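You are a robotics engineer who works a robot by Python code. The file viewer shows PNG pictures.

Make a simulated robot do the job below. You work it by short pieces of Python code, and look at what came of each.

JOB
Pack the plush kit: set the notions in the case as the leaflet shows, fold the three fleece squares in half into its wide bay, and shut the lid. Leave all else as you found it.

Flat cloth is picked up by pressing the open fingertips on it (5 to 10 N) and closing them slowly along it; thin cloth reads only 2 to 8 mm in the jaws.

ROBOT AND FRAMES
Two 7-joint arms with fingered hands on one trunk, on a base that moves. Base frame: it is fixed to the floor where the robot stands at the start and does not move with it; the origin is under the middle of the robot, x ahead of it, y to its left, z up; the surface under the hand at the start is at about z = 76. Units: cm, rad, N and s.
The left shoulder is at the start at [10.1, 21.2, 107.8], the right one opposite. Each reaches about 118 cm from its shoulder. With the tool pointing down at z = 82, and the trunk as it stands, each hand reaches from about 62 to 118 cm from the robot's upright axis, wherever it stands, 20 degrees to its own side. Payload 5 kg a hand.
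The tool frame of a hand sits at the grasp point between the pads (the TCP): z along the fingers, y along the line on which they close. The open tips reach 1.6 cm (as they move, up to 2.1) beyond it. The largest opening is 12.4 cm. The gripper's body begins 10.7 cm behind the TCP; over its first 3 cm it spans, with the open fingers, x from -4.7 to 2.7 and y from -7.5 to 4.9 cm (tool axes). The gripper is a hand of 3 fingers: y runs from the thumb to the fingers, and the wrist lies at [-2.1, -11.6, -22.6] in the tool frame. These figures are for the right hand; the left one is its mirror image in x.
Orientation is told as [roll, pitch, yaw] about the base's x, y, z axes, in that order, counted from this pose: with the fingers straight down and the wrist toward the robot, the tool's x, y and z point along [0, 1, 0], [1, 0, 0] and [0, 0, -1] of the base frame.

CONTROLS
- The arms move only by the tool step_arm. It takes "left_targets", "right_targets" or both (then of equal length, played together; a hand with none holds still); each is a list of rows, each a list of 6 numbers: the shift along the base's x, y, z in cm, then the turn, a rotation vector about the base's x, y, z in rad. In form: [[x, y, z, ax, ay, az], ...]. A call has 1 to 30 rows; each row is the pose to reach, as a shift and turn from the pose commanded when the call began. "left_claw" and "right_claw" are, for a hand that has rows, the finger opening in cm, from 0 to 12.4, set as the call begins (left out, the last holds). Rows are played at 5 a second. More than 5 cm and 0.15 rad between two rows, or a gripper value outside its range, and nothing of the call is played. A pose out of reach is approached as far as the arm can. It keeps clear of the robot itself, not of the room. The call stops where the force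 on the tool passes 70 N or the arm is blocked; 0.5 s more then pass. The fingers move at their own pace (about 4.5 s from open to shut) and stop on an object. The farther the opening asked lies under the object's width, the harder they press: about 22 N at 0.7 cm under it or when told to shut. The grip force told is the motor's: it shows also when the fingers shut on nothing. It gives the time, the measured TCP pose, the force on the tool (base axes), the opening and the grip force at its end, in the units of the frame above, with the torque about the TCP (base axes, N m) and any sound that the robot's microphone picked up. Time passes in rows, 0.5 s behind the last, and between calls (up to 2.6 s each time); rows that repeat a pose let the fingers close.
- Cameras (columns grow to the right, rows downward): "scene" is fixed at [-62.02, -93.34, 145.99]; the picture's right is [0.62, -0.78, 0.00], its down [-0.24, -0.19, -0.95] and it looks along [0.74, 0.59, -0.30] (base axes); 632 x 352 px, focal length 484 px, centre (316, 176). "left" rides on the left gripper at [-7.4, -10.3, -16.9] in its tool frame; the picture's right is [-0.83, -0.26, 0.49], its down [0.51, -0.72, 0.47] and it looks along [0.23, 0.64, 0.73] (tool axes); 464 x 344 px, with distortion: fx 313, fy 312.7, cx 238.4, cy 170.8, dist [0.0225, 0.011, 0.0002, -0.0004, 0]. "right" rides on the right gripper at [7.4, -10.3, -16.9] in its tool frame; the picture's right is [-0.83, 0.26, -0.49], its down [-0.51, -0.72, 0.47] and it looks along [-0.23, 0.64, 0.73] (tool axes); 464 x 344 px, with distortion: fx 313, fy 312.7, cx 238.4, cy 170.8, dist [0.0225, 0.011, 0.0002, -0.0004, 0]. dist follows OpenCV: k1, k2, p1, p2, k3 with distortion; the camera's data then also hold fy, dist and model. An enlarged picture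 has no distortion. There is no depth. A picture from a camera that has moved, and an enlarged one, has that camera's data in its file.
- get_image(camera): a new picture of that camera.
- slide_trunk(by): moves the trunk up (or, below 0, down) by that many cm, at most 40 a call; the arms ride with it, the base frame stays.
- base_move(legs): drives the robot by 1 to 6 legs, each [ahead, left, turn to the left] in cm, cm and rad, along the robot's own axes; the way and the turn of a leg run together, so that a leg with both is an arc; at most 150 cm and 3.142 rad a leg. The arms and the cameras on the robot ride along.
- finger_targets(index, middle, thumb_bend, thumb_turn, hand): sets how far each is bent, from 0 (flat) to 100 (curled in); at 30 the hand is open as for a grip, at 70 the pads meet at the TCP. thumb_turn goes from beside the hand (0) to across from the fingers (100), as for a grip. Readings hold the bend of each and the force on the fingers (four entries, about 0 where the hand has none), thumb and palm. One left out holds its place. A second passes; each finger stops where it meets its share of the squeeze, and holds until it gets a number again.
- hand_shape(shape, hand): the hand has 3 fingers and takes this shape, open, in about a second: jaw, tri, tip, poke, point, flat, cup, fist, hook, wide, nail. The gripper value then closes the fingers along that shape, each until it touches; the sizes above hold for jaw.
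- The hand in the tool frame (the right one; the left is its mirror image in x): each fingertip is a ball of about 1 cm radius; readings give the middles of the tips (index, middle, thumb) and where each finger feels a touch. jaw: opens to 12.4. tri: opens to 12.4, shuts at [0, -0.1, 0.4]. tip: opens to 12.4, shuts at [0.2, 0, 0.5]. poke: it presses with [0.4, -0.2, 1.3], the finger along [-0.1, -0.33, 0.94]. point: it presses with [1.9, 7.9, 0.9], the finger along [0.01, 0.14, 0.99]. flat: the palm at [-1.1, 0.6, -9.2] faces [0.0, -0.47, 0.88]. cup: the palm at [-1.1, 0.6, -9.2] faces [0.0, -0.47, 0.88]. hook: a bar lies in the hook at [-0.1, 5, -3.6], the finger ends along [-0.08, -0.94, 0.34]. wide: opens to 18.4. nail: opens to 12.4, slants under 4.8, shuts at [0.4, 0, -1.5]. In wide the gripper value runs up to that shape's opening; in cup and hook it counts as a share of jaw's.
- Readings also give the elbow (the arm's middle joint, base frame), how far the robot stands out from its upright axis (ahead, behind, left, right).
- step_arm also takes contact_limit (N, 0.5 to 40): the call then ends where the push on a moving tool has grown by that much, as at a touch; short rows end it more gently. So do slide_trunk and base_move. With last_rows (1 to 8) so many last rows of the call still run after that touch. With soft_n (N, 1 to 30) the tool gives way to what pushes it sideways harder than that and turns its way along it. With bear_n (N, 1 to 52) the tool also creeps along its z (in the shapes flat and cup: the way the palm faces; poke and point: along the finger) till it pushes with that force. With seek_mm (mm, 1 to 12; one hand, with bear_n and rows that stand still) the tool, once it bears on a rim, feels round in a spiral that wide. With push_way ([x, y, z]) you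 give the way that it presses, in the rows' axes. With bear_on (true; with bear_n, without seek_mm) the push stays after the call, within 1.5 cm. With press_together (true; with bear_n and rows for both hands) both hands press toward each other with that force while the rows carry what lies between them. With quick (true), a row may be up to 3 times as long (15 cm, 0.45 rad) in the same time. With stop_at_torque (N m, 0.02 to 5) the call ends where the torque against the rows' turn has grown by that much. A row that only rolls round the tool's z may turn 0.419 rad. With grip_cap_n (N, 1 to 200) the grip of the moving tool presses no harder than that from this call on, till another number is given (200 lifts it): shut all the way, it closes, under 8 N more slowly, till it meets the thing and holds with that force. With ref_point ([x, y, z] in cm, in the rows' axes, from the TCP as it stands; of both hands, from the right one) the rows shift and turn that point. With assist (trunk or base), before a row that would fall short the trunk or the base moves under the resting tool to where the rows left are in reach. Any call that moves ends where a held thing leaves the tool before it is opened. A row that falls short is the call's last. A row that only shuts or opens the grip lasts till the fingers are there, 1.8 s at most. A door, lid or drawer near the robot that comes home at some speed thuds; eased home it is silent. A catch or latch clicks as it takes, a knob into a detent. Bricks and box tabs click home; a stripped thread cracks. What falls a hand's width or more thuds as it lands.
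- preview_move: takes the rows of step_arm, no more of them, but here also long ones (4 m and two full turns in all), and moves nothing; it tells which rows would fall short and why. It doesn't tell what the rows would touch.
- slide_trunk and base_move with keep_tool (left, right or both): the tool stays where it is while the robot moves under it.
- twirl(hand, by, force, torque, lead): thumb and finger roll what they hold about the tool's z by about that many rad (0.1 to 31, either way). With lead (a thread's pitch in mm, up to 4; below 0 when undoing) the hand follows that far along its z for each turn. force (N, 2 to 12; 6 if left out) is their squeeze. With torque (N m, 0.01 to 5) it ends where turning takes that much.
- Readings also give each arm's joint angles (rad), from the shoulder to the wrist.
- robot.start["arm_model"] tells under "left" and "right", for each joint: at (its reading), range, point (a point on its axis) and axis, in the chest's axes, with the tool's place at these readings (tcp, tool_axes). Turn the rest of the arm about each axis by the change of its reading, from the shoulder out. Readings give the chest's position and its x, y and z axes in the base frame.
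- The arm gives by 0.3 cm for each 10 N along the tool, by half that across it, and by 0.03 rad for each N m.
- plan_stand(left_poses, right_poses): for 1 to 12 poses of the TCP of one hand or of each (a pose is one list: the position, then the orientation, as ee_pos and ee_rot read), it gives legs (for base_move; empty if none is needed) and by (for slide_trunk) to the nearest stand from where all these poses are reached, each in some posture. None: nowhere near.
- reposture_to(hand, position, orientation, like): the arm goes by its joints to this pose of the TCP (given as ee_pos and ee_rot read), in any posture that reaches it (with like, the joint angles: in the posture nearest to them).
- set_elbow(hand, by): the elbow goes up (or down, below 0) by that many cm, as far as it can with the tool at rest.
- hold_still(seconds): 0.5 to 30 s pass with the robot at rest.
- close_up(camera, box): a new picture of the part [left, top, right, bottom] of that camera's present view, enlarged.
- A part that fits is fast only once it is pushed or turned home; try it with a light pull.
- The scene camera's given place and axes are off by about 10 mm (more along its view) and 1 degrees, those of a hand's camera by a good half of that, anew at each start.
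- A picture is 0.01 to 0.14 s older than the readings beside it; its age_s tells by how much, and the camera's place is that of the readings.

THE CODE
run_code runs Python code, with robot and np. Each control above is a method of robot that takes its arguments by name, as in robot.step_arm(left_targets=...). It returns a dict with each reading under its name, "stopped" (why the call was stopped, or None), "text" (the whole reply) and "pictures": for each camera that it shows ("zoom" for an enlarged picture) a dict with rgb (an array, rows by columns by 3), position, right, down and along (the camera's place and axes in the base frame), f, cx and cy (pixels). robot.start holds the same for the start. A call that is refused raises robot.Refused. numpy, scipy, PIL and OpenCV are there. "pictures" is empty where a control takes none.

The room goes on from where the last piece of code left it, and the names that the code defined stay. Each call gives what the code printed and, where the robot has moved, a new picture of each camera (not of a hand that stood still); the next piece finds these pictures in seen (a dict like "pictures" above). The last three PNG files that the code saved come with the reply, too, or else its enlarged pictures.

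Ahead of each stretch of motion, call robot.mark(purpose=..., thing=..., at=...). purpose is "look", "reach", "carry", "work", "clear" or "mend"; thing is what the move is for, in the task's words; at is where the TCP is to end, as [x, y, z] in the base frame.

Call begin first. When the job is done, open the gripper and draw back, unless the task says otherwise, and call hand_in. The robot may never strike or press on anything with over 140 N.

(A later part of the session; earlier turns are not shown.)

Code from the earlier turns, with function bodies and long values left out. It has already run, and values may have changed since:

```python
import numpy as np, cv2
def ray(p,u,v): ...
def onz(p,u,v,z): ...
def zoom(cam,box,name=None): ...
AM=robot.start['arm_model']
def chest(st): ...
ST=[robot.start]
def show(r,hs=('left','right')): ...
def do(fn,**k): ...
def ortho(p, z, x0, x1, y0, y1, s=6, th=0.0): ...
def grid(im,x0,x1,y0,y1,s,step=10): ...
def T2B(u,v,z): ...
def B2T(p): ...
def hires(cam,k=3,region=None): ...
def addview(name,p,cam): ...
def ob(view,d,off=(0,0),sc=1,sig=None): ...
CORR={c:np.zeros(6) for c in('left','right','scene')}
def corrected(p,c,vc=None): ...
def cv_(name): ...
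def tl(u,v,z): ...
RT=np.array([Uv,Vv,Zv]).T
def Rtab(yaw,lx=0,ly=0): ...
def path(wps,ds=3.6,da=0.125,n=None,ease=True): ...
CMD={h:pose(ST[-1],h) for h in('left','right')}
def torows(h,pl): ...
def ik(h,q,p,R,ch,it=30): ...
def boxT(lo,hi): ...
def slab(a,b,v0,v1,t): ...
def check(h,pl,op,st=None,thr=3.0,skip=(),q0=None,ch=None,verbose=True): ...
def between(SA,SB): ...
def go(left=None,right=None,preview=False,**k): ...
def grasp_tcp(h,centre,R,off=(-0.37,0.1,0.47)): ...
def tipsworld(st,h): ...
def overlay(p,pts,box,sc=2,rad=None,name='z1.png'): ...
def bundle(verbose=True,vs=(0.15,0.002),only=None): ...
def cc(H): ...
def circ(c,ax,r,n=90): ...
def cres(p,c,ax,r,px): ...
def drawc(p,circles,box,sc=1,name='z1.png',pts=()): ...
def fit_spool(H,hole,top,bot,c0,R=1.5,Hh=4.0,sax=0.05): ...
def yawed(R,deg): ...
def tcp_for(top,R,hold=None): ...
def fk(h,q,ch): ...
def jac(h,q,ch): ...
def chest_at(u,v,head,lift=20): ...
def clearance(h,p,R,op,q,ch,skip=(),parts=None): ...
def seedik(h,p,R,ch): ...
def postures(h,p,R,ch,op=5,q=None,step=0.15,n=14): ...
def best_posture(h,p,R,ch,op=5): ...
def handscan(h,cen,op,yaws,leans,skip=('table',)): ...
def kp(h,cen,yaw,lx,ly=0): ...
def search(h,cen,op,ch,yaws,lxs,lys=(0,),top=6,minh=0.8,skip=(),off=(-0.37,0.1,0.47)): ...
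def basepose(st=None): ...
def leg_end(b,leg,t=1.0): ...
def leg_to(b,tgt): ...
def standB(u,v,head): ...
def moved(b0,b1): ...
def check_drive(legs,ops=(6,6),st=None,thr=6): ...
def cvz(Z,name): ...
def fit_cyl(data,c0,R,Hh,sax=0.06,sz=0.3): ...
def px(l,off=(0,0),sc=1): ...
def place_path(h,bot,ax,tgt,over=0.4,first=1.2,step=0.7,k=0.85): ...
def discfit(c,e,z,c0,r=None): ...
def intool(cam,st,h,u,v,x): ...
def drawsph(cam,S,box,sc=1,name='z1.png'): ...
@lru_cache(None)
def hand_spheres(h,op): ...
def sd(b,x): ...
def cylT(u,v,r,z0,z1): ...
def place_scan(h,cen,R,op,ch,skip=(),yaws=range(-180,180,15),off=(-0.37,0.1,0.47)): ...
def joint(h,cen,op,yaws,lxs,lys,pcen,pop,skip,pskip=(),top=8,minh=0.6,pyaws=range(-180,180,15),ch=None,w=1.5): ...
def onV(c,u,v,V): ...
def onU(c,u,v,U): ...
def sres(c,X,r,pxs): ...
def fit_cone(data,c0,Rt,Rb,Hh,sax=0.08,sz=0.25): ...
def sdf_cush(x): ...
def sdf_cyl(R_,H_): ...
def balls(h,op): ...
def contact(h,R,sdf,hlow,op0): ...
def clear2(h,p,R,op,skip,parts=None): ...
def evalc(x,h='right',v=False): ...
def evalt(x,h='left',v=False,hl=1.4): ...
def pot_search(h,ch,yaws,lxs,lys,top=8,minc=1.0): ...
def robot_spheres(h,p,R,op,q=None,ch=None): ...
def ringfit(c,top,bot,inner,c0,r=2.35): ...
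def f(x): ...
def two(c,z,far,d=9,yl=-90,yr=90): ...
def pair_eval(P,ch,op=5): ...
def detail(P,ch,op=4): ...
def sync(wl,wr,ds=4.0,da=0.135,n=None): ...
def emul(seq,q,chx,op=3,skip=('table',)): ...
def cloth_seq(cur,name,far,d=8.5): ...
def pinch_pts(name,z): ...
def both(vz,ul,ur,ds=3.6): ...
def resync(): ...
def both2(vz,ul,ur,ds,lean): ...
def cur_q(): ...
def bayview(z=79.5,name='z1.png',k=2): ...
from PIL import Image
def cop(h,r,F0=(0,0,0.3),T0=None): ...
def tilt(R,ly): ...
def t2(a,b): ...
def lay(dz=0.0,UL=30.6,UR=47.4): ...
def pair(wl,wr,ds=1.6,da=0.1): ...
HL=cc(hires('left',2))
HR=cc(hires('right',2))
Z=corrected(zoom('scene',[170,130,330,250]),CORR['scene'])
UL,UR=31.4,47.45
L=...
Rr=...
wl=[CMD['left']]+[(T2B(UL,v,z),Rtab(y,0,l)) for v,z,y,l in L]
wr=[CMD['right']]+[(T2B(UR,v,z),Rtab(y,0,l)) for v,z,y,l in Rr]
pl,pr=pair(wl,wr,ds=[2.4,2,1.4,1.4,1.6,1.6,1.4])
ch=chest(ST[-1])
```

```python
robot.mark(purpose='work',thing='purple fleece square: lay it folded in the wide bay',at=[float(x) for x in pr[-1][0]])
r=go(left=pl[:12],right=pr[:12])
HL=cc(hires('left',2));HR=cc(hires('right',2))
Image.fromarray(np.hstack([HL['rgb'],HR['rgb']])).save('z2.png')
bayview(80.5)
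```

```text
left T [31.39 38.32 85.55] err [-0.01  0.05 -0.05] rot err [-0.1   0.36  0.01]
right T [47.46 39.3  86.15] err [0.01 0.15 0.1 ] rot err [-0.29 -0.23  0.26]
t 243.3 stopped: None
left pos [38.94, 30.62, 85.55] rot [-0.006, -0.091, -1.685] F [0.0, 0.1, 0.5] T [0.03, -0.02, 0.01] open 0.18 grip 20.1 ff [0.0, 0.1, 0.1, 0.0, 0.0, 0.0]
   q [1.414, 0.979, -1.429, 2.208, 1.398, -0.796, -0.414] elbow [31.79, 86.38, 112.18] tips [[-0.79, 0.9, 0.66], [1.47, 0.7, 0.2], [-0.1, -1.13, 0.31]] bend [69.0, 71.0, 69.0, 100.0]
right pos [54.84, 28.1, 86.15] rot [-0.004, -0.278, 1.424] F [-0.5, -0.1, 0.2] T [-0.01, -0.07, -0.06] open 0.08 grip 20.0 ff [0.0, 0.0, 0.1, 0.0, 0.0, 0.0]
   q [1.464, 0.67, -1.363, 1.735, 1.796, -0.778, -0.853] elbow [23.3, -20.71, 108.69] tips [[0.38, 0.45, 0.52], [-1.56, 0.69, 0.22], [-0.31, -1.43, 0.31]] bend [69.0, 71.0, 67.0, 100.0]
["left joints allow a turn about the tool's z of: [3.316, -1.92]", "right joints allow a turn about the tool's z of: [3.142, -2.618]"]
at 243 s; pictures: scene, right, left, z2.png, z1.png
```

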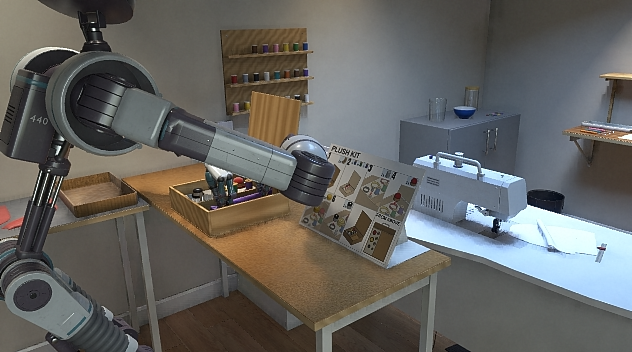

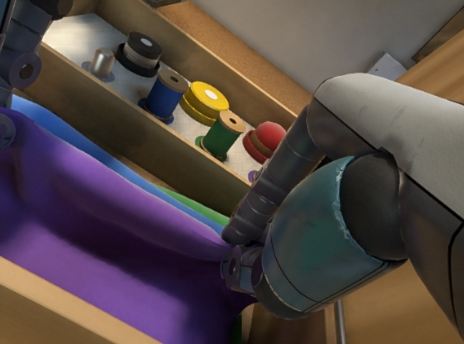

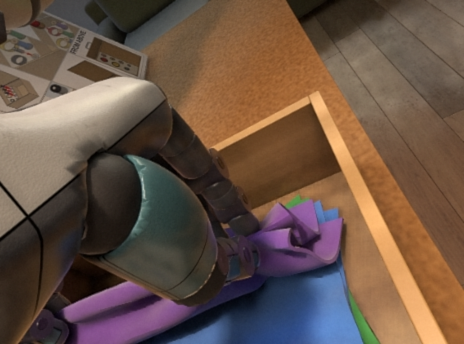

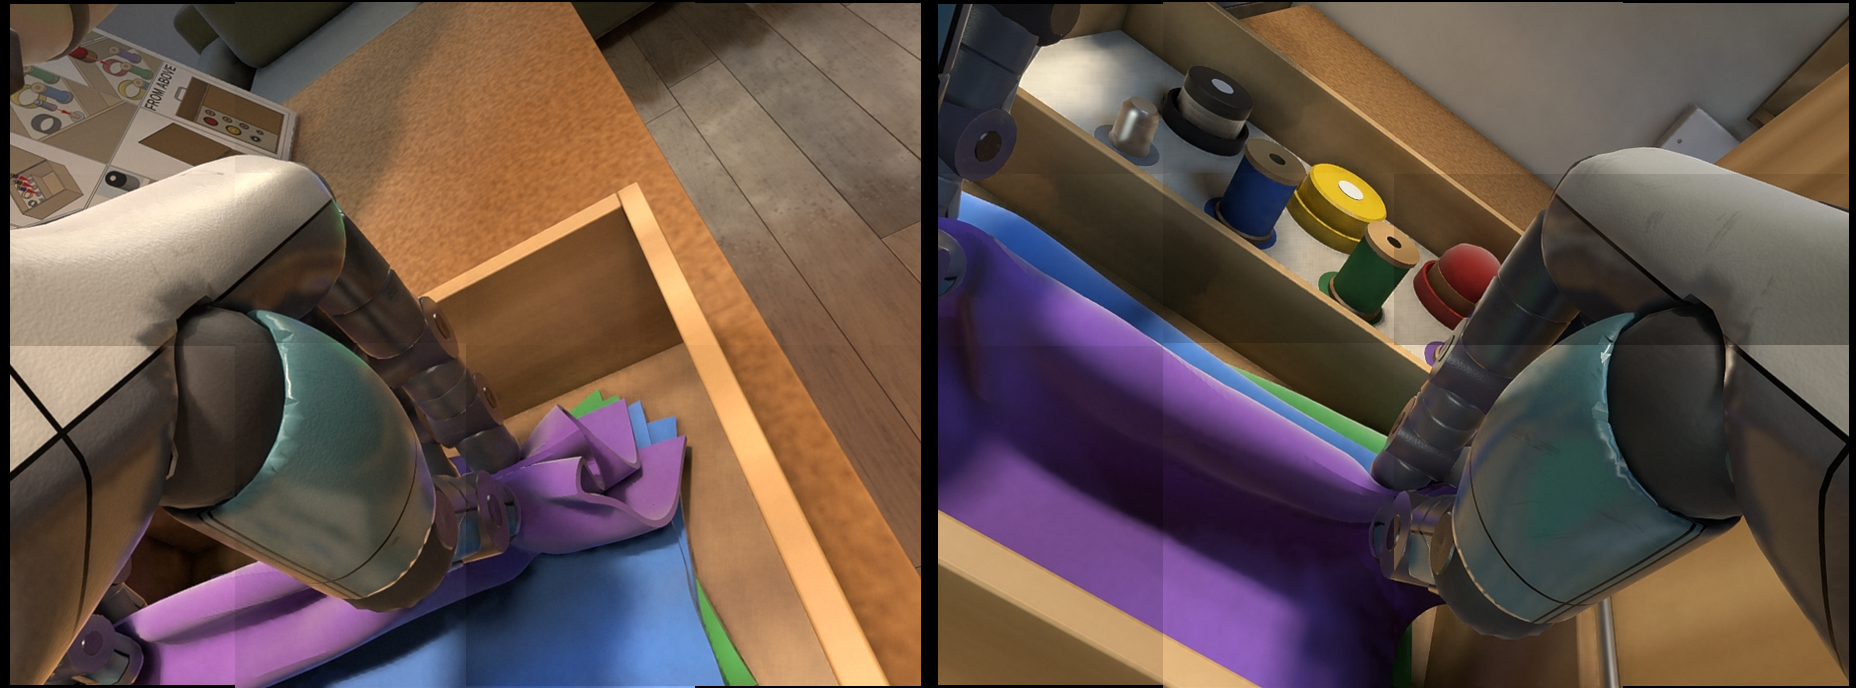

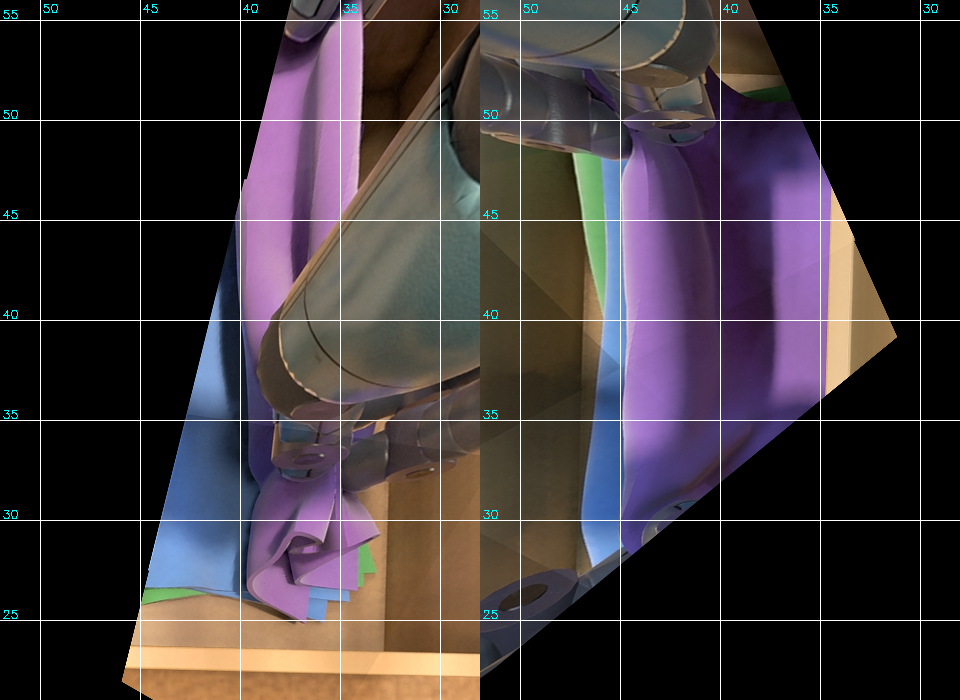

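```python
wl=[CMD['left'],(T2B(UL,40.3,84.0),Rtab(-87,0,-4)),(T2B(UL,42.5,82.3),Rtab(-89,0,-3))]
wr=[CMD['right'],(T2B(UR,40.9,84.4),Rtab(93,0,-17)),(T2B(UR,42.9,82.5),Rtab(92,0,-18))]
pl,pr=pair(wl,wr,ds=[1.6,1.4])
r=go(left=pl,right=pr)
HL=cc(hires('left',2));HR=cc(hires('right',2))
Image.fromarray(np.hstack([HL['rgb'],HR['rgb']])).save('z2.png')
bayview(80.5)
```

```text
left T [31.45 42.48 82.29] err [ 0.05 -0.02 -0.01] rot err [-0.1   0.11  0.02]
right T [47.46 43.   82.56] err [0.01 0.1  0.06] rot err [-0.28 -0.28  0.28]
t 244.8 stopped: None
left pos [39.9, 34.67, 82.29] rot [-0.002, -0.054, -1.771] F [0.0, -0.2, 0.1] T [0.02, 0.0, 0.01] open 0.18 grip 19.6 ff [0.0, 0.0, 0.0, 0.0, 0.1, 0.1]
   q [1.401, 1.021, -1.459, 2.147, 1.51, -0.81, -0.648] elbow [30.49, 87.89, 112.71] tips [[-0.79, 0.9, 0.66], [1.47, 0.7, 0.2], [-0.1, -1.13, 0.31]] bend [69.0, 71.0, 69.0, 100.0]
right pos [55.64, 31.71, 82.56] rot [-0.005, -0.309, 1.394] F [-0.6, -0.3, 0.2] T [0.03, -0.09, -0.06] open 0.08 grip 19.9 ff [0.1, 0.0, 0.0, 0.0, 0.0, 0.1]
   q [1.412, 0.602, -1.372, 1.679, 1.751, -0.709, -0.848] elbow [24.11, -18.08, 106.02] tips [[0.38, 0.45, 0.52], [-1.56, 0.69, 0.22], [-0.31, -1.43, 0.31]] bend [69.0, 71.0, 67.0, 100.0]
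["left joints allow a turn about the tool's z of: [3.491, -2.094]", "right joints allow a turn about the tool's z of: [0.349, -2.618]"]
at 245 s; pictures: scene, right, left, z2.png, z1.png
```

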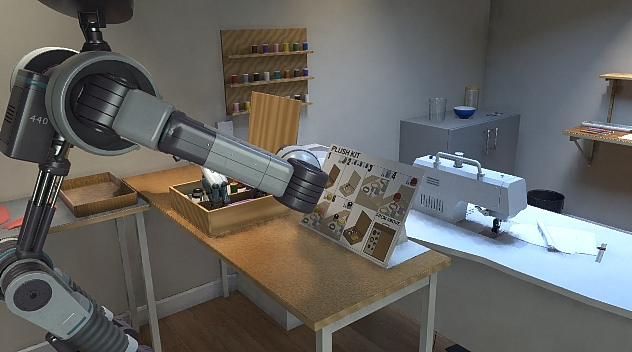

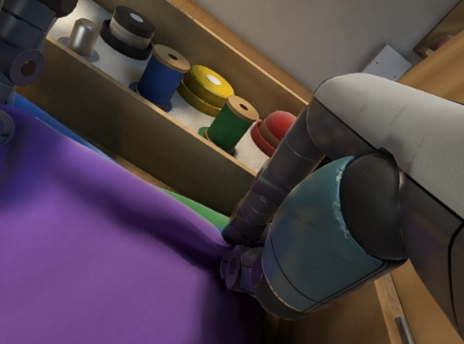

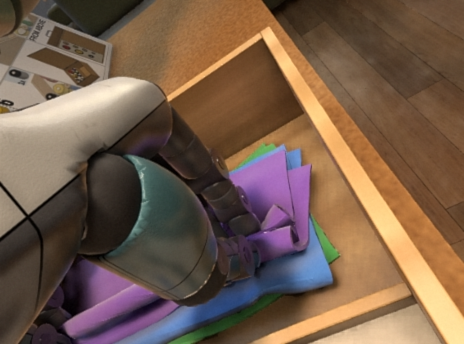

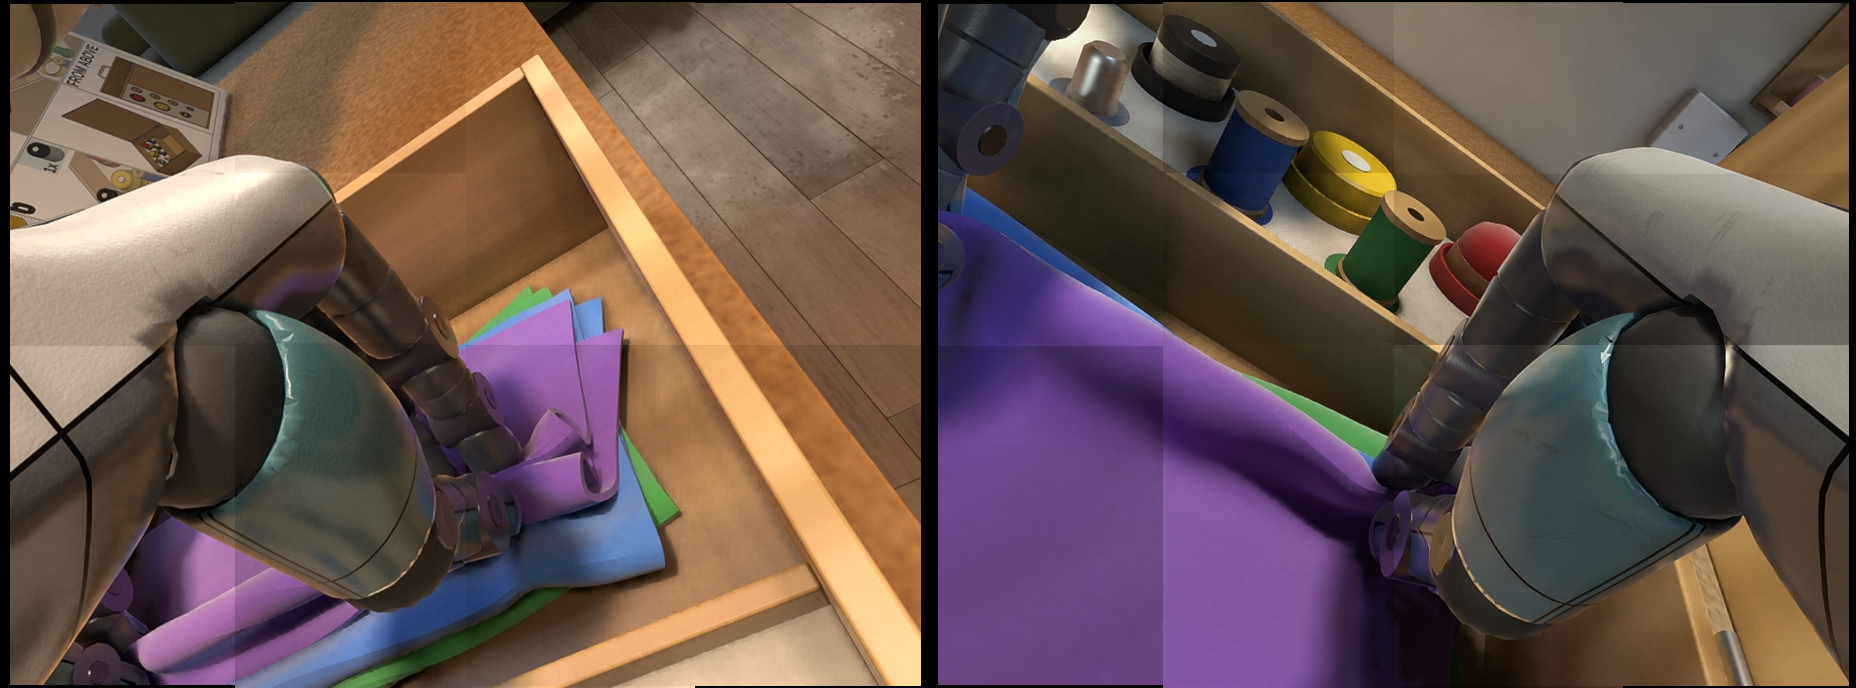

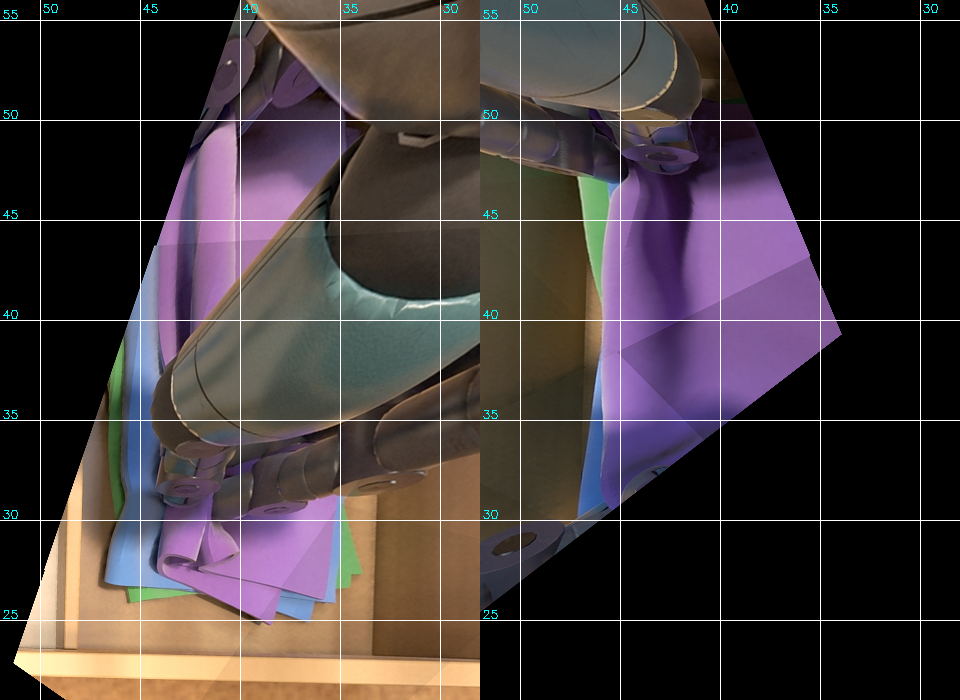

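```python
wl=[CMD['left'],(T2B(UL,42.5,85.5),Rtab(-89,0,-2)),(T2B(30.8,43.0,95),Rtab(-90))]
wr=[CMD['right'],(T2B(UR,42.9,85.7),Rtab(92,0,-17)),(T2B(47.0,42.0,95),Rtab(90,0,-10))]
pl,pr=pair(wl,wr,ds=[1.2,3.5])
check('left',pl,2.6,thr=2.0,skip=('bay','table','floor'));check('right',pr,2.1,thr=2.0,skip=('bay','table','floor'))
robot.mark(purpose='clear',thing='purple fleece square',at=[float(x) for x in pr[-1][0]])
r=go(left=[CMD['left']],right=[CMD['right']],left_claw=2.6,right_claw=2.0)
r=go(left=pl,right=pr)
HL=cc(hires('left',2));HR=cc(hires('right',2))
Image.fromarray(np.hstack([HL['rgb'],HR['rgb']])).save('z2.png')
bayview(80.5)
```

```text
left 7 rows ikerr 0.000 {'div': (1.1, 'tip', 0)} q [ 1.58  1.06 -1.37  2.28  1.62 -1.   -0.51] elbowT [ 11.74  93.48 118.  ]
right 7 rows ikerr 0.000 {'div': (1.3, 'tip', 0)} q [ 1.64  0.64 -1.4   1.84  1.64 -0.84 -0.48] elbowT [ 30.74 -13.64 114.76]
left T [31.42 42.48 82.28] err [ 0.02 -0.02 -0.02] rot err [ 0.02  0.06 -0.09]
right T [47.45 42.98 82.56] err [0.   0.08 0.06] rot err [-0.28 -0.28  0.28]
t 245.9 stopped: None
left pos [39.87, 34.67, 82.28] rot [-0.001, -0.052, -1.773] F [-0.1, -0.2, 0.1] T [0.04, -0.01, 0.0] open 2.6 grip 0.1 ff [0.0, 0.1, 0.0, 0.1, 0.1, 0.0]
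   q [1.401, 1.021, -1.459, 2.147, 1.508, -0.81, -0.646] elbow [30.49, 87.89, 112.71] tips [[-0.88, 2.22, 0.51], [1.64, 2.15, 0.54], [0.02, -2.49, 0.35]] bend [61.0, 62.0, 61.0, 100.0]
right pos [55.63, 31.69, 82.56] rot [-0.005, -0.309, 1.394] F [-0.4, -0.4, 0.0] T [0.06, -0.07, -0.05] open 2.02 grip 0.0 ff [0.0, 0.0, 0.0, 0.0, 0.0, 0.0]
   q [1.412, 0.604, -1.372, 1.679, 1.751, -0.709, -0.848] elbow [24.11, -18.08, 106.02] tips [[0.85, 2.06, 0.57], [-1.5, 1.98, 0.55], [0.03, -2.08, 0.28]] bend [63.0, 63.0, 64.0, 100.0]
["left joints allow a turn about the tool's z of: [3.491, -2.094]", "right joints allow a turn about the tool's z of: [0.349, -2.618]"]
left T [30.78 42.99 94.98] err [-0.02 -0.01 -0.02] rot err [-0.29  0.11 -0.  ]
right T [46.96 42.06 95.02] err [-0.04  0.06  0.02] rot err [-0.09  0.11  0.33]
t 247.8 stopped: None
left pos [39.36, 35.31, 94.98] rot [-0.002, -0.005, -1.789] F [0.0, -0.3, 0.0] T [0.04, 0.01, -0.02] open 2.56 grip 0.2 ff [0.1, 0.0, 0.0, 0.1, 0.0, 0.0]
   q [1.578, 1.059, -1.368, 2.278, 1.625, -0.995, -0.513] elbow [31.6, 88.77, 118.0] tips [[-0.88, 2.22, 0.51], [1.64, 2.15, 0.54], [-0.02, -2.39, 0.5]] bend [61.0, 62.0, 62.0, 100.0]
right pos [54.95, 30.9, 95.02] rot [0.002, -0.173, 1.358] F [-0.5, -0.4, -0.1] T [0.06, -0.09, -0.05] open 2.04 grip 0.2 ff [0.1, 0.1, 0.0, 0.2, 0.0, 0.0]
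   q [1.649, 0.635, -1.412, 1.834, 1.649, -0.841, -0.483] elbow [27.2, -19.9, 115.02] tips [[0.94, 1.98, 0.55], [-1.5, 1.98, 0.55], [0.03, -2.08, 0.28]] bend [63.0, 63.0, 63.0, 100.0]
["left joints allow a turn about the tool's z of: [3.142, -0.873]", "right joints allow a turn about the tool's z of: [2.967, -2.793]"]
at 248 s; pictures: scene, right, left, z2.png, z1.png
```

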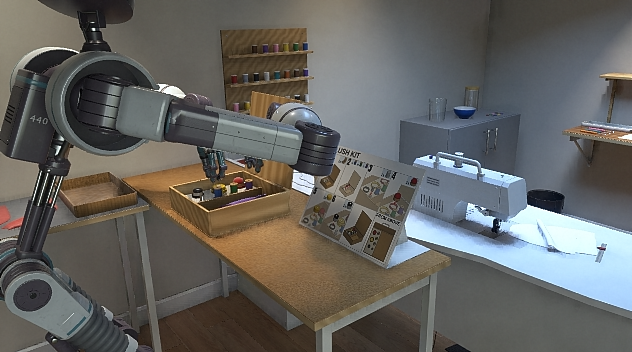

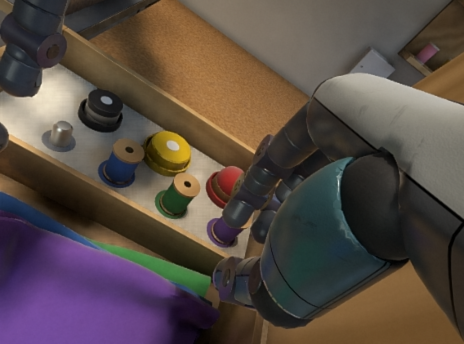

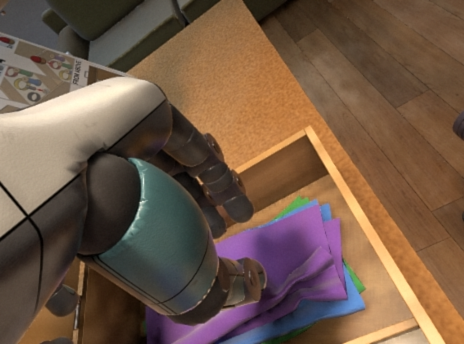

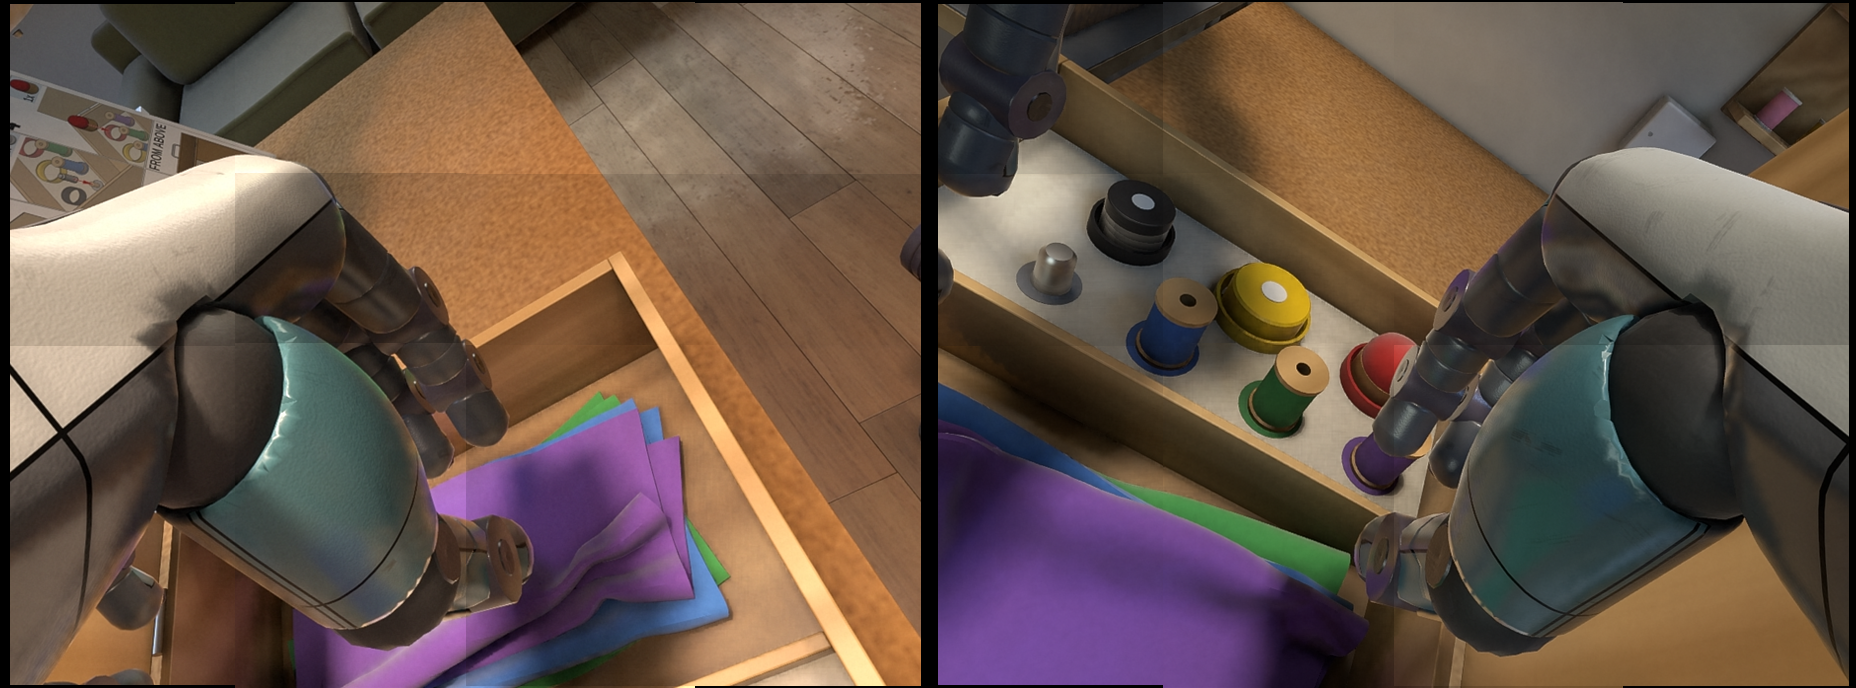

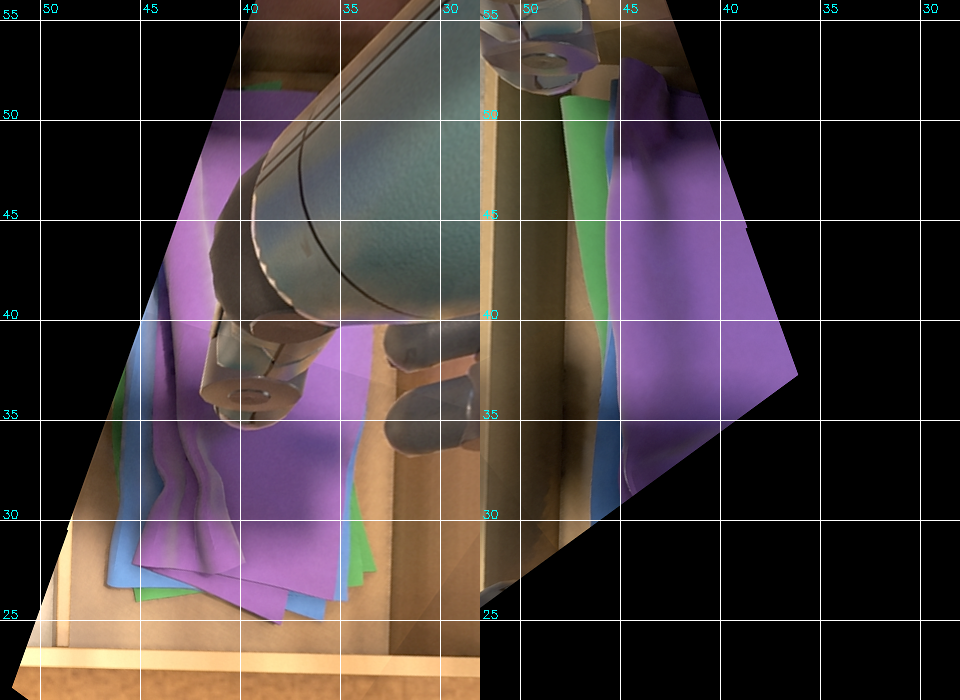

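```python
ZL=corrected(zoom('left',[255,185,375,335]),CORR['left'])
Image.fromarray(ZL['rgb']).resize((ZL['rgb'].shape[1]*3,ZL['rgb'].shape[0]*3),Image.LANCZOS).save('z1.png')
ZR=corrected(zoom('right',[0,190,240,344]),CORR['right'])
im=np.clip((ZR['rgb']/255.)**0.65*255,0,255).astype(np.uint8)
Image.fromarray(im).resize((im.shape[1]*3,im.shape[0]*3),Image.LANCZOS).save('z2.png')
Z=corrected(zoom('scene',[190,175,295,225]),CORR['scene'])
Image.fromarray(Z['rgb']).resize((Z['rgb'].shape[1]*2,Z['rgb'].shape[0]*2),Image.LANCZOS).save('z3.png')
print(B2T(ZL['position']),B2T(ZR['position']))
```

```text
[ 23.44  53.09 112.1 ] [ 39.85  29.59 109.9 ]
at 248 s; pictures: z1.png, z2.png, z3.png
```

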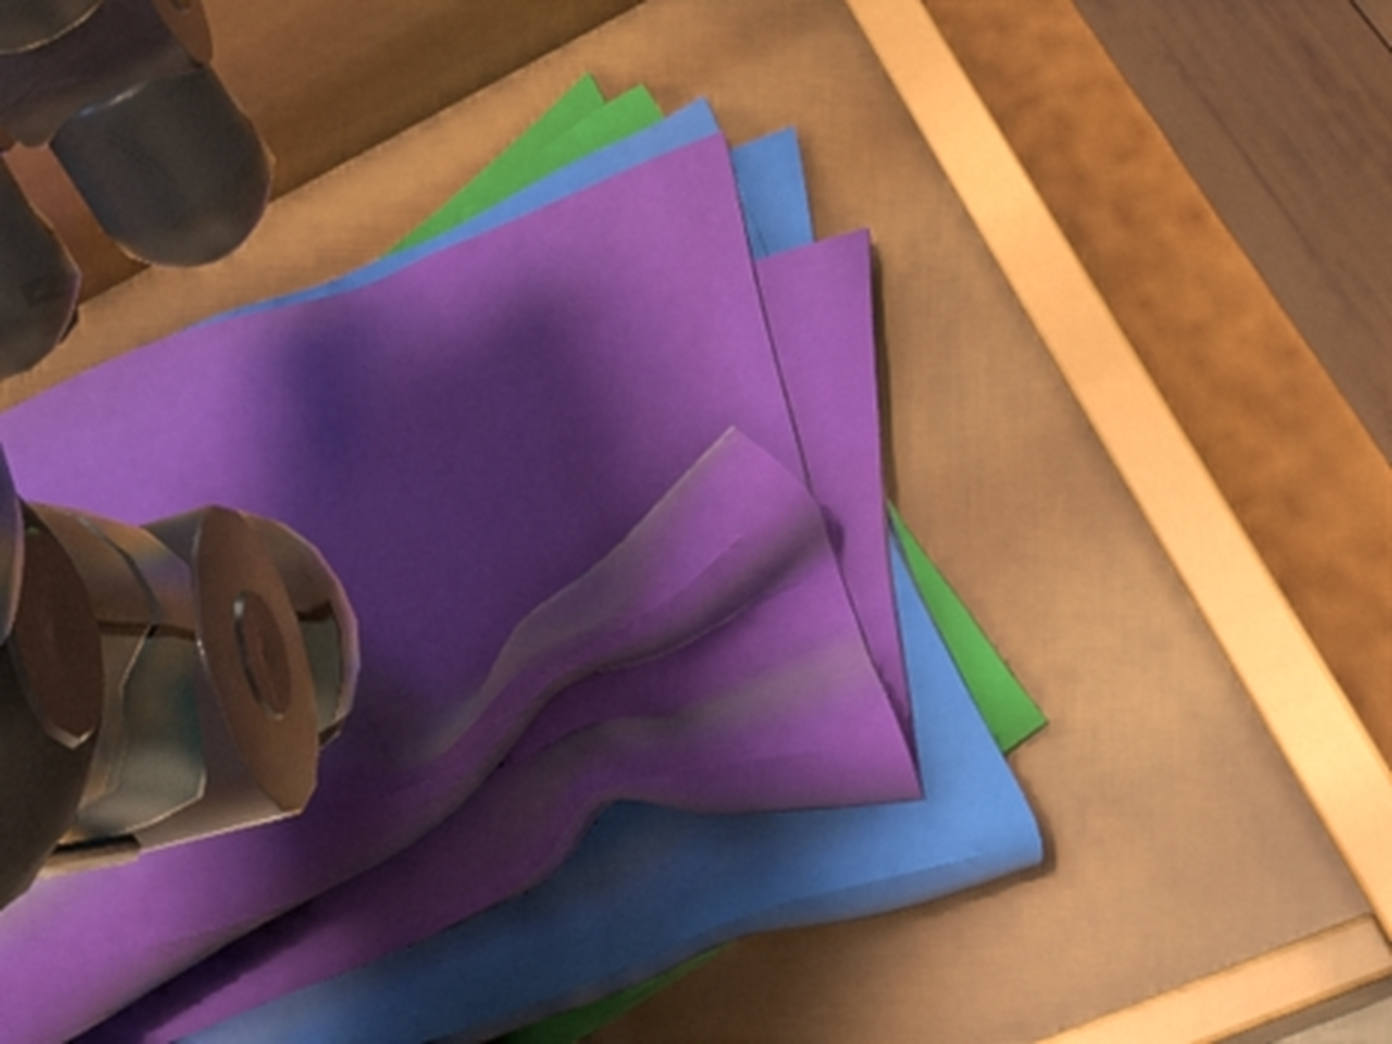

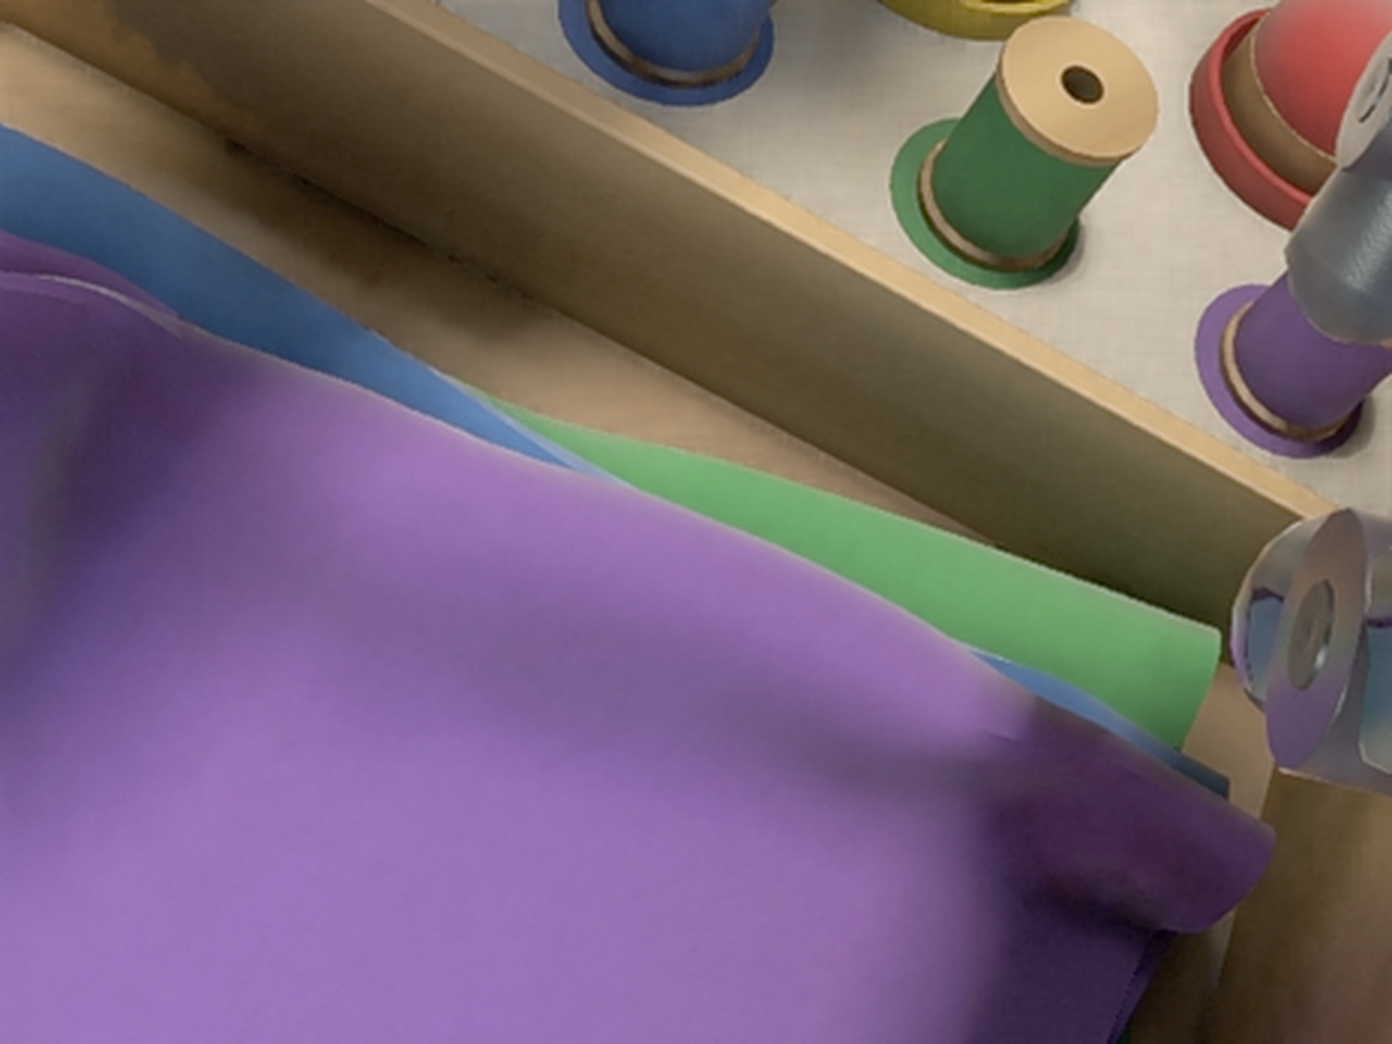

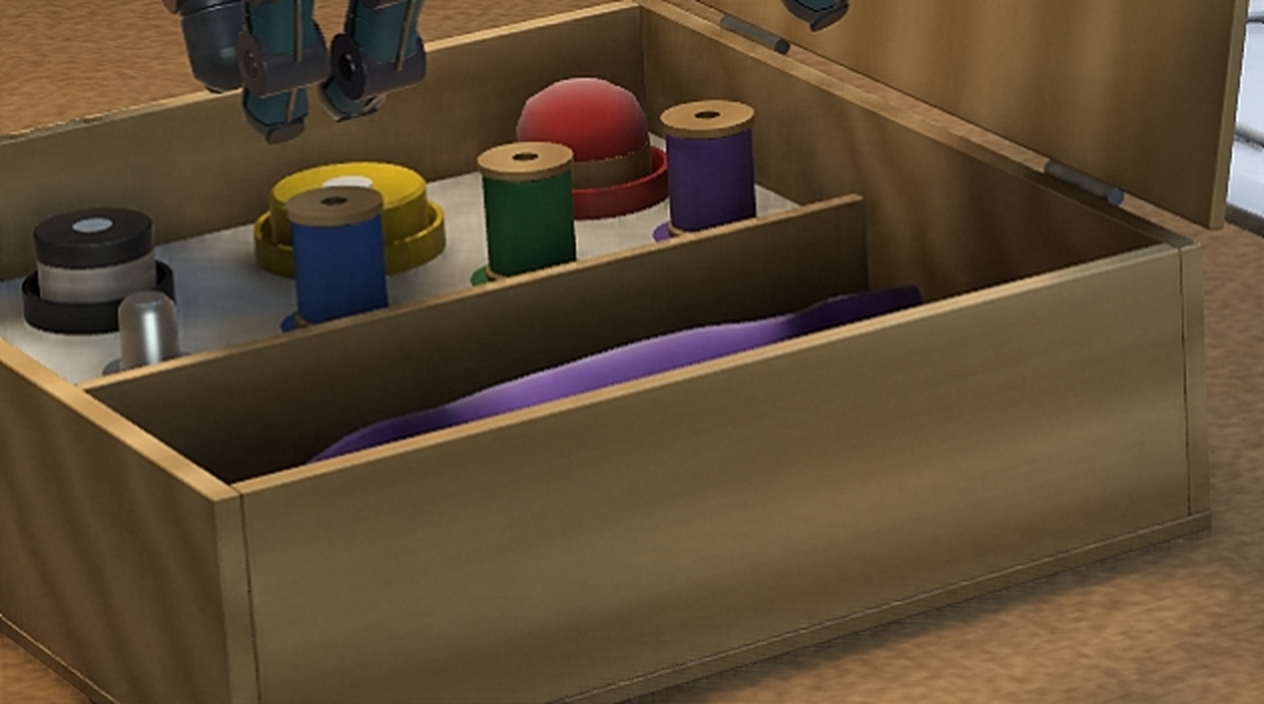

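```python
oR=np.array(ZR['position'])
# crest silhouette in the right camera's picture
cr=[(0,270),(100,285),(180,335),(300,375),(450,430),(600,480),(750,535),(900,610),(1030,690),(1150,760),(1272,830)]
G=np.array([B2T(onz(ZR,u/3,v/3,80.5)) for u,v in cr])
for u,v in [(330,448),(380,420),(450,402),(520,378),(600,352),(700,328),(780,316),(850,293),(918,287)]:
    o,d=ray(Z,u/2,v/2);best=None
    for z in np.arange(80,87,0.02):
        X=o+d*(z-o[2])/d[2];g=B2T(oR+(X-oR)*(80.5-oR[2])/(X[2]-oR[2]))
        e=abs(g[1]-np.interp(g[0],G[:,0],G[:,1]))
        if best is None or e<best[0]: best=(e,B2T(X))
    print(best[1])
for nm,(u,v),z in (('top corner',(720,130),80.2),('bottom corner',(868,228),79.8),('foldA near',(922,797),80.4),('ruck tip',(732,427),82),('top edge',(0,412),80.0),('foldA mid',(180,1040),80.5)):
    print(nm,B2T(onz(ZL,u/3,v/3,z)))
```

```text
[31.96 43.49 82.44]
[33.67 43.52 82.88]
[36.12 43.73 82.76]
[38.68 44.02 82.8 ]
[41.65 44.35 82.8 ]
[45.27 44.46 82.66]
[48.05 44.28 82.42]
[50.44 43.93 82.7 ]
[53.03 44.04 82.24]
top corner [26.01 35.2  80.2 ]
bottom corner [24.78 37.68 79.8 ]
foldA near [27.84 45.42 80.4 ]
ruck tip [27.7  40.43 82.  ]
top edge [39.88 33.07 80.  ]
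foldA mid [39.22 44.26 80.5 ]
at 248 s; pictures: none, as the robot has not moved
```

```python
ch=chest(ST[-1])
HU,HZ=54.4,87.9
def lidpt(a,r,n):
    "a: opening angle deg; r along lid, n outward"
    a=np.radians(a);rv=np.array([-np.cos(a),np.sin(a)]);nv=np.array([np.sin(a),np.cos(a)])
    return np.array([HU,HZ])+r*rv+n*nv
print(lidpt(101,28.8,3.7),lidpt(0,28.8,3.7))
for h in('right','left'):
    print(h,'shoulder',B2T(fk(h,cur_q()[h],ch)[2][1]))
    for t0,t1 in((75,25),(65,25),(75,45),(60,40),(85,20)):
        arc=[]
        for a in np.linspace(101,0,14):
            u,z=lidpt(a,28.8,3.7);tau=t1+(t0-t1)*a/101
            arc.append((T2B(u,46.7,z),Rtab(0,0,a-tau)))
        pre=(arc[0][0]-arc[0][1][:,2]*7,arc[0][1])
        reach=path([CMD[h],(T2B(44,43,112),Rtab(50 if h=='right' else -50,0,0)),(T2B(54,46,126),Rtab(15 if h=='right' else -15,0,12)),pre,arc[0]])
        q=cur_q()[h];rg=np.array(AM[h]['range']);out=[]
        for nm,pp in(('reach',reach),('arc',arc)):
            mm=9;me=0
            for p,R in pp:
                q,e=ik(h,q,p,R,ch);me=max(me,e);m=np.minimum(q-rg[:,0],rg[:,1]-q)
                if m.min()<mm: mm=m.min();mj=m.argmin()+1
            out.append('%s err%.2f j%d:%.2f q%s elb%s'%(nm,me,mj,mm,q.round(2),B2T(fk(h,q,ch)[2][3]).round(0)))
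        print(h,t0,t1,*out,sep='\n    ')
```

```text
@lru_cache(None)
[ 63.53 115.46] [25.6 91.6]
right shoulder [ -8.85  10.06 127.78]
right
    75
    25
    reach err0.00 j6:0.35 q[ 2.1   0.16 -1.47  1.17  1.47 -1.63  1.05] elb[ 39.   8. 134.]
    arc err0.00 j6:0.06 q[ 2.18 -0.25 -2.24  2.34  0.76 -1.94  2.77] elb[ 36.  27. 134.]
right
    65
    25
    reach err0.00 j6:0.25 q[ 2.09  0.09 -1.46  0.98  1.57 -1.72  0.94] elb[ 39.  12. 133.]
    arc err0.00 j6:0.03 q[ 2.15 -0.22 -2.22  2.34  0.73 -1.97  2.73] elb[ 36.  26. 133.]
right
    75
    45
    reach err0.00 j6:0.35 q[ 2.1   0.16 -1.47  1.17  1.47 -1.63  1.05] elb[ 39.   8. 134.]
    arc err0.22 j2:0.06 q[ 2.31 -0.34 -2.38  2.32  0.7  -1.93  2.88] elb[ 33.  30. 139.]
right
    60
    40
    reach err0.00 j6:0.20 q[ 2.08  0.05 -1.45  0.86  1.62 -1.78  0.88] elb[ 39.  14. 133.]
    arc err0.21 j6:0.08 q[ 2.22 -0.19 -2.32  2.34  0.58 -1.93  2.72] elb[ 36.  24. 136.]
right
    85
    20
    reach err0.00 j6:0.40 q[ 2.12  0.22 -1.5   1.33  1.34 -1.55  1.16] elb[ 38.   6. 134.]
    arc err0.00 j6:0.03 q[ 2.06 -0.11 -2.14  2.34  0.68 -1.97  2.58] elb[ 38.  20. 129.]
left shoulder [-10.94  52.35 127.78]
left
    75
    25
    reach err0.00 j4:0.24 q[ 2.05  0.56 -1.4   1.4   1.46 -1.65  0.77] elb[ 30.  77. 131.]
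    arc err0.44 j3:0.05 q[ 1.82  0.6  -2.52  2.36 -0.34 -1.76  2.27] elb[ 28.  79. 118.]
left
    65
    25
    reach err0.00 j6:0.21 q[ 2.06  0.49 -1.41  1.22  1.55 -1.76  0.69] elb[ 32.  74. 132.]
    arc err0.36 j3:0.04 q[ 1.87  0.63 -2.52  2.44 -0.31 -1.76  2.24] elb[ 27.  81. 120.]
left
    75
    45
    reach err0.00 j4:0.24 q[ 2.05  0.56 -1.4   1.4   1.46 -1.65  0.77] elb[ 30.  77. 131.]
    arc err0.39 j6:0.03 q[ 1.56  0.76 -2.45  2.45 -0.94 -1.98  1.98] elb[ 19.  85. 110.]
left
    60
    40
    reach err0.00 j6:0.16 q[ 2.06  0.44 -1.42  1.13  1.6  -1.82  0.65] elb[ 33.  72. 132.]
    arc err0.49 j3:0.04 q[ 1.63  0.69 -2.53  2.34 -0.83 -1.95  2.14] elb[ 22.  83. 112.]
left
    85
    20
    reach err0.00 j4:0.24 q[ 2.04  0.63 -1.39  1.55  1.34 -1.55  0.85] elb[ 28.  80. 131.]
    arc err0.40 j3:0.07 q[ 1.95  0.62 -2.49  2.39 -0.12 -1.59  2.25] elb[ 28.  80. 124.]
at 248 s; pictures: none, as the robot has not moved
```

```python
def lidarc(t0,t1,n=12,V=46.7,r=28.8,nn=3.7,a0=101,a1=0):
    arc=[]
    for a in np.linspace(a0,a1,n):
        u,z=lidpt(a,r,nn);tau=t1+(t0-t1)*a/101
        arc.append((T2B(u,V,z),Rtab(0,0,a-tau)))
    return arc
def chmoved(du,dv,dz=0):
    return (ch[0]+RT@np.array([du,dv,dz]),ch[1])
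def trial(h,chx,t0,t1):
    arc=lidarc(t0,t1);pre=(arc[0][0]-arc[0][1][:,2]*6,arc[0][1])
    q=np.array([2.05,0.45,-1.4,1.2,1.45,-1.6,0.8]);rg=np.array(AM[h]['range']);mm=9;me=0;qs=[]
    for p,R in [pre]+arc:
        q,e=ik(h,q,p,R,chx);me=max(me,e);m=np.minimum(q-rg[:,0],rg[:,1]-q);qs.append(q)
        if m.min()<mm: mm=m.min();mj=m.argmin()+1
    return me,mm,mj,qs
for h in('right','left'):
  for du in(-8,-14,-20):
    for dv in((0,15,25) if h=='right' else (0,-10)):
        s=''
        for t0,t1 in((80,25),(75,45),(70,60)):
            me,mm,mj,qs=trial(h,chmoved(du,dv),t0,t1);s+=' | %d/%d err%.2f j%d:%.2f j4 %.2f..%.2f'%(t0,t1,me,mj,mm,qs[0][3],qs[-1][3])
        print(h,du,dv,s)
```

```text
right -8 0  | 80/25 err0.00 j6:0.06 j4 0.70..2.26 | 75/45 err0.11 j6:0.04 j4 0.45..2.22 | 70/60 err0.31 j6:0.05 j4 0.30..2.17
right -8 15  | 80/25 err0.06 j6:0.03 j4 1.00..2.48 | 75/45 err0.09 j6:0.04 j4 0.85..2.43 | 70/60 err0.16 j6:0.04 j4 0.67..2.32
right -8 25  | 80/25 err0.17 j4:0.04 j4 1.09..2.48 | 75/45 err0.24 j4:0.08 j4 0.95..2.43 | 70/60 err0.19 j4:0.04 j4 0.80..2.40
right -14 0  | 80/25 err0.05 j6:0.06 j4 0.30..2.17 | 75/45 err0.14 j2:0.04 j4 0.60..2.13 | 70/60 err0.19 j6:0.03 j4 0.60..2.04
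right -14 15  | 80/25 err0.00 j4:0.09 j4 0.61..2.40 | 75/45 err0.00 j4:0.06 j4 0.17..2.35 | 70/60 err0.06 j4:0.07 j4 0.30..2.25
right -14 25  | 80/25 err0.08 j4:0.08 j4 0.75..2.44 | 75/45 err0.13 j4:0.08 j4 0.51..2.44 | 70/60 err0.07 j4:0.05 j4 0.30..2.33
right -20 0  | 80/25 err0.21 j6:0.05 j4 0.60..2.08 | 75/45 err1.45 j2:0.08 j4 0.90..0.16 | 70/60 err0.40 j3:0.03 j4 0.90..1.97
right -20 15  | 80/25 err1.32 j4:0.16 j4 0.30..0.19 | 75/45 err0.17 j3:0.03 j4 0.60..2.26 | 70/60 err0.23 j3:0.03 j4 0.60..2.17
right -20 25  | 80/25 err0.04 j4:0.12 j4 0.30..2.37 | 75/45 err0.14 j3:0.03 j4 0.60..2.34 | 70/60 err0.20 j3:0.03 j4 0.60..2.25
left -8 0  | 80/25 err0.18 j3:0.05 j4 1.01..2.45 | 75/45 err0.26 j3:0.03 j4 0.86..2.41 | 70/60 err0.21 j3:0.04 j4 0.68..2.40
left -8 -10  | 80/25 err0.17 j3:0.04 j4 1.00..2.44 | 75/45 err0.25 j3:0.04 j4 0.85..2.40 | 70/60 err0.20 j3:0.04 j4 0.66..2.39
left -14 0  | 80/25 err0.02 j4:0.03 j4 0.62..2.48 | 75/45 err1.74 j4:0.17 j4 0.20..0.20 | 70/60 err0.08 j3:0.05 j4 0.30..2.33
left -14 -10  | 80/25 err0.02 j4:0.04 j4 0.60..2.47 | 75/45 err1.73 j4:0.14 j4 0.17..0.17 | 70/60 err0.08 j3:0.03 j4 0.30..2.32
left -20 0  | 80/25 err1.32 j4:0.13 j4 0.60..0.17 | 75/45 err0.18 j4:0.11 j4 0.60..2.33 | 70/60 err0.23 j6:0.11 j4 0.60..2.23
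left -20 -10  | 80/25 err1.30 j4:0.19 j4 0.60..0.23 | 75/45 err0.18 j4:0.12 j4 0.60..2.32 | 70/60 err0.23 j4:0.12 j4 0.60..2.22
at 248 s; pictures: none, as the robot has not moved
```

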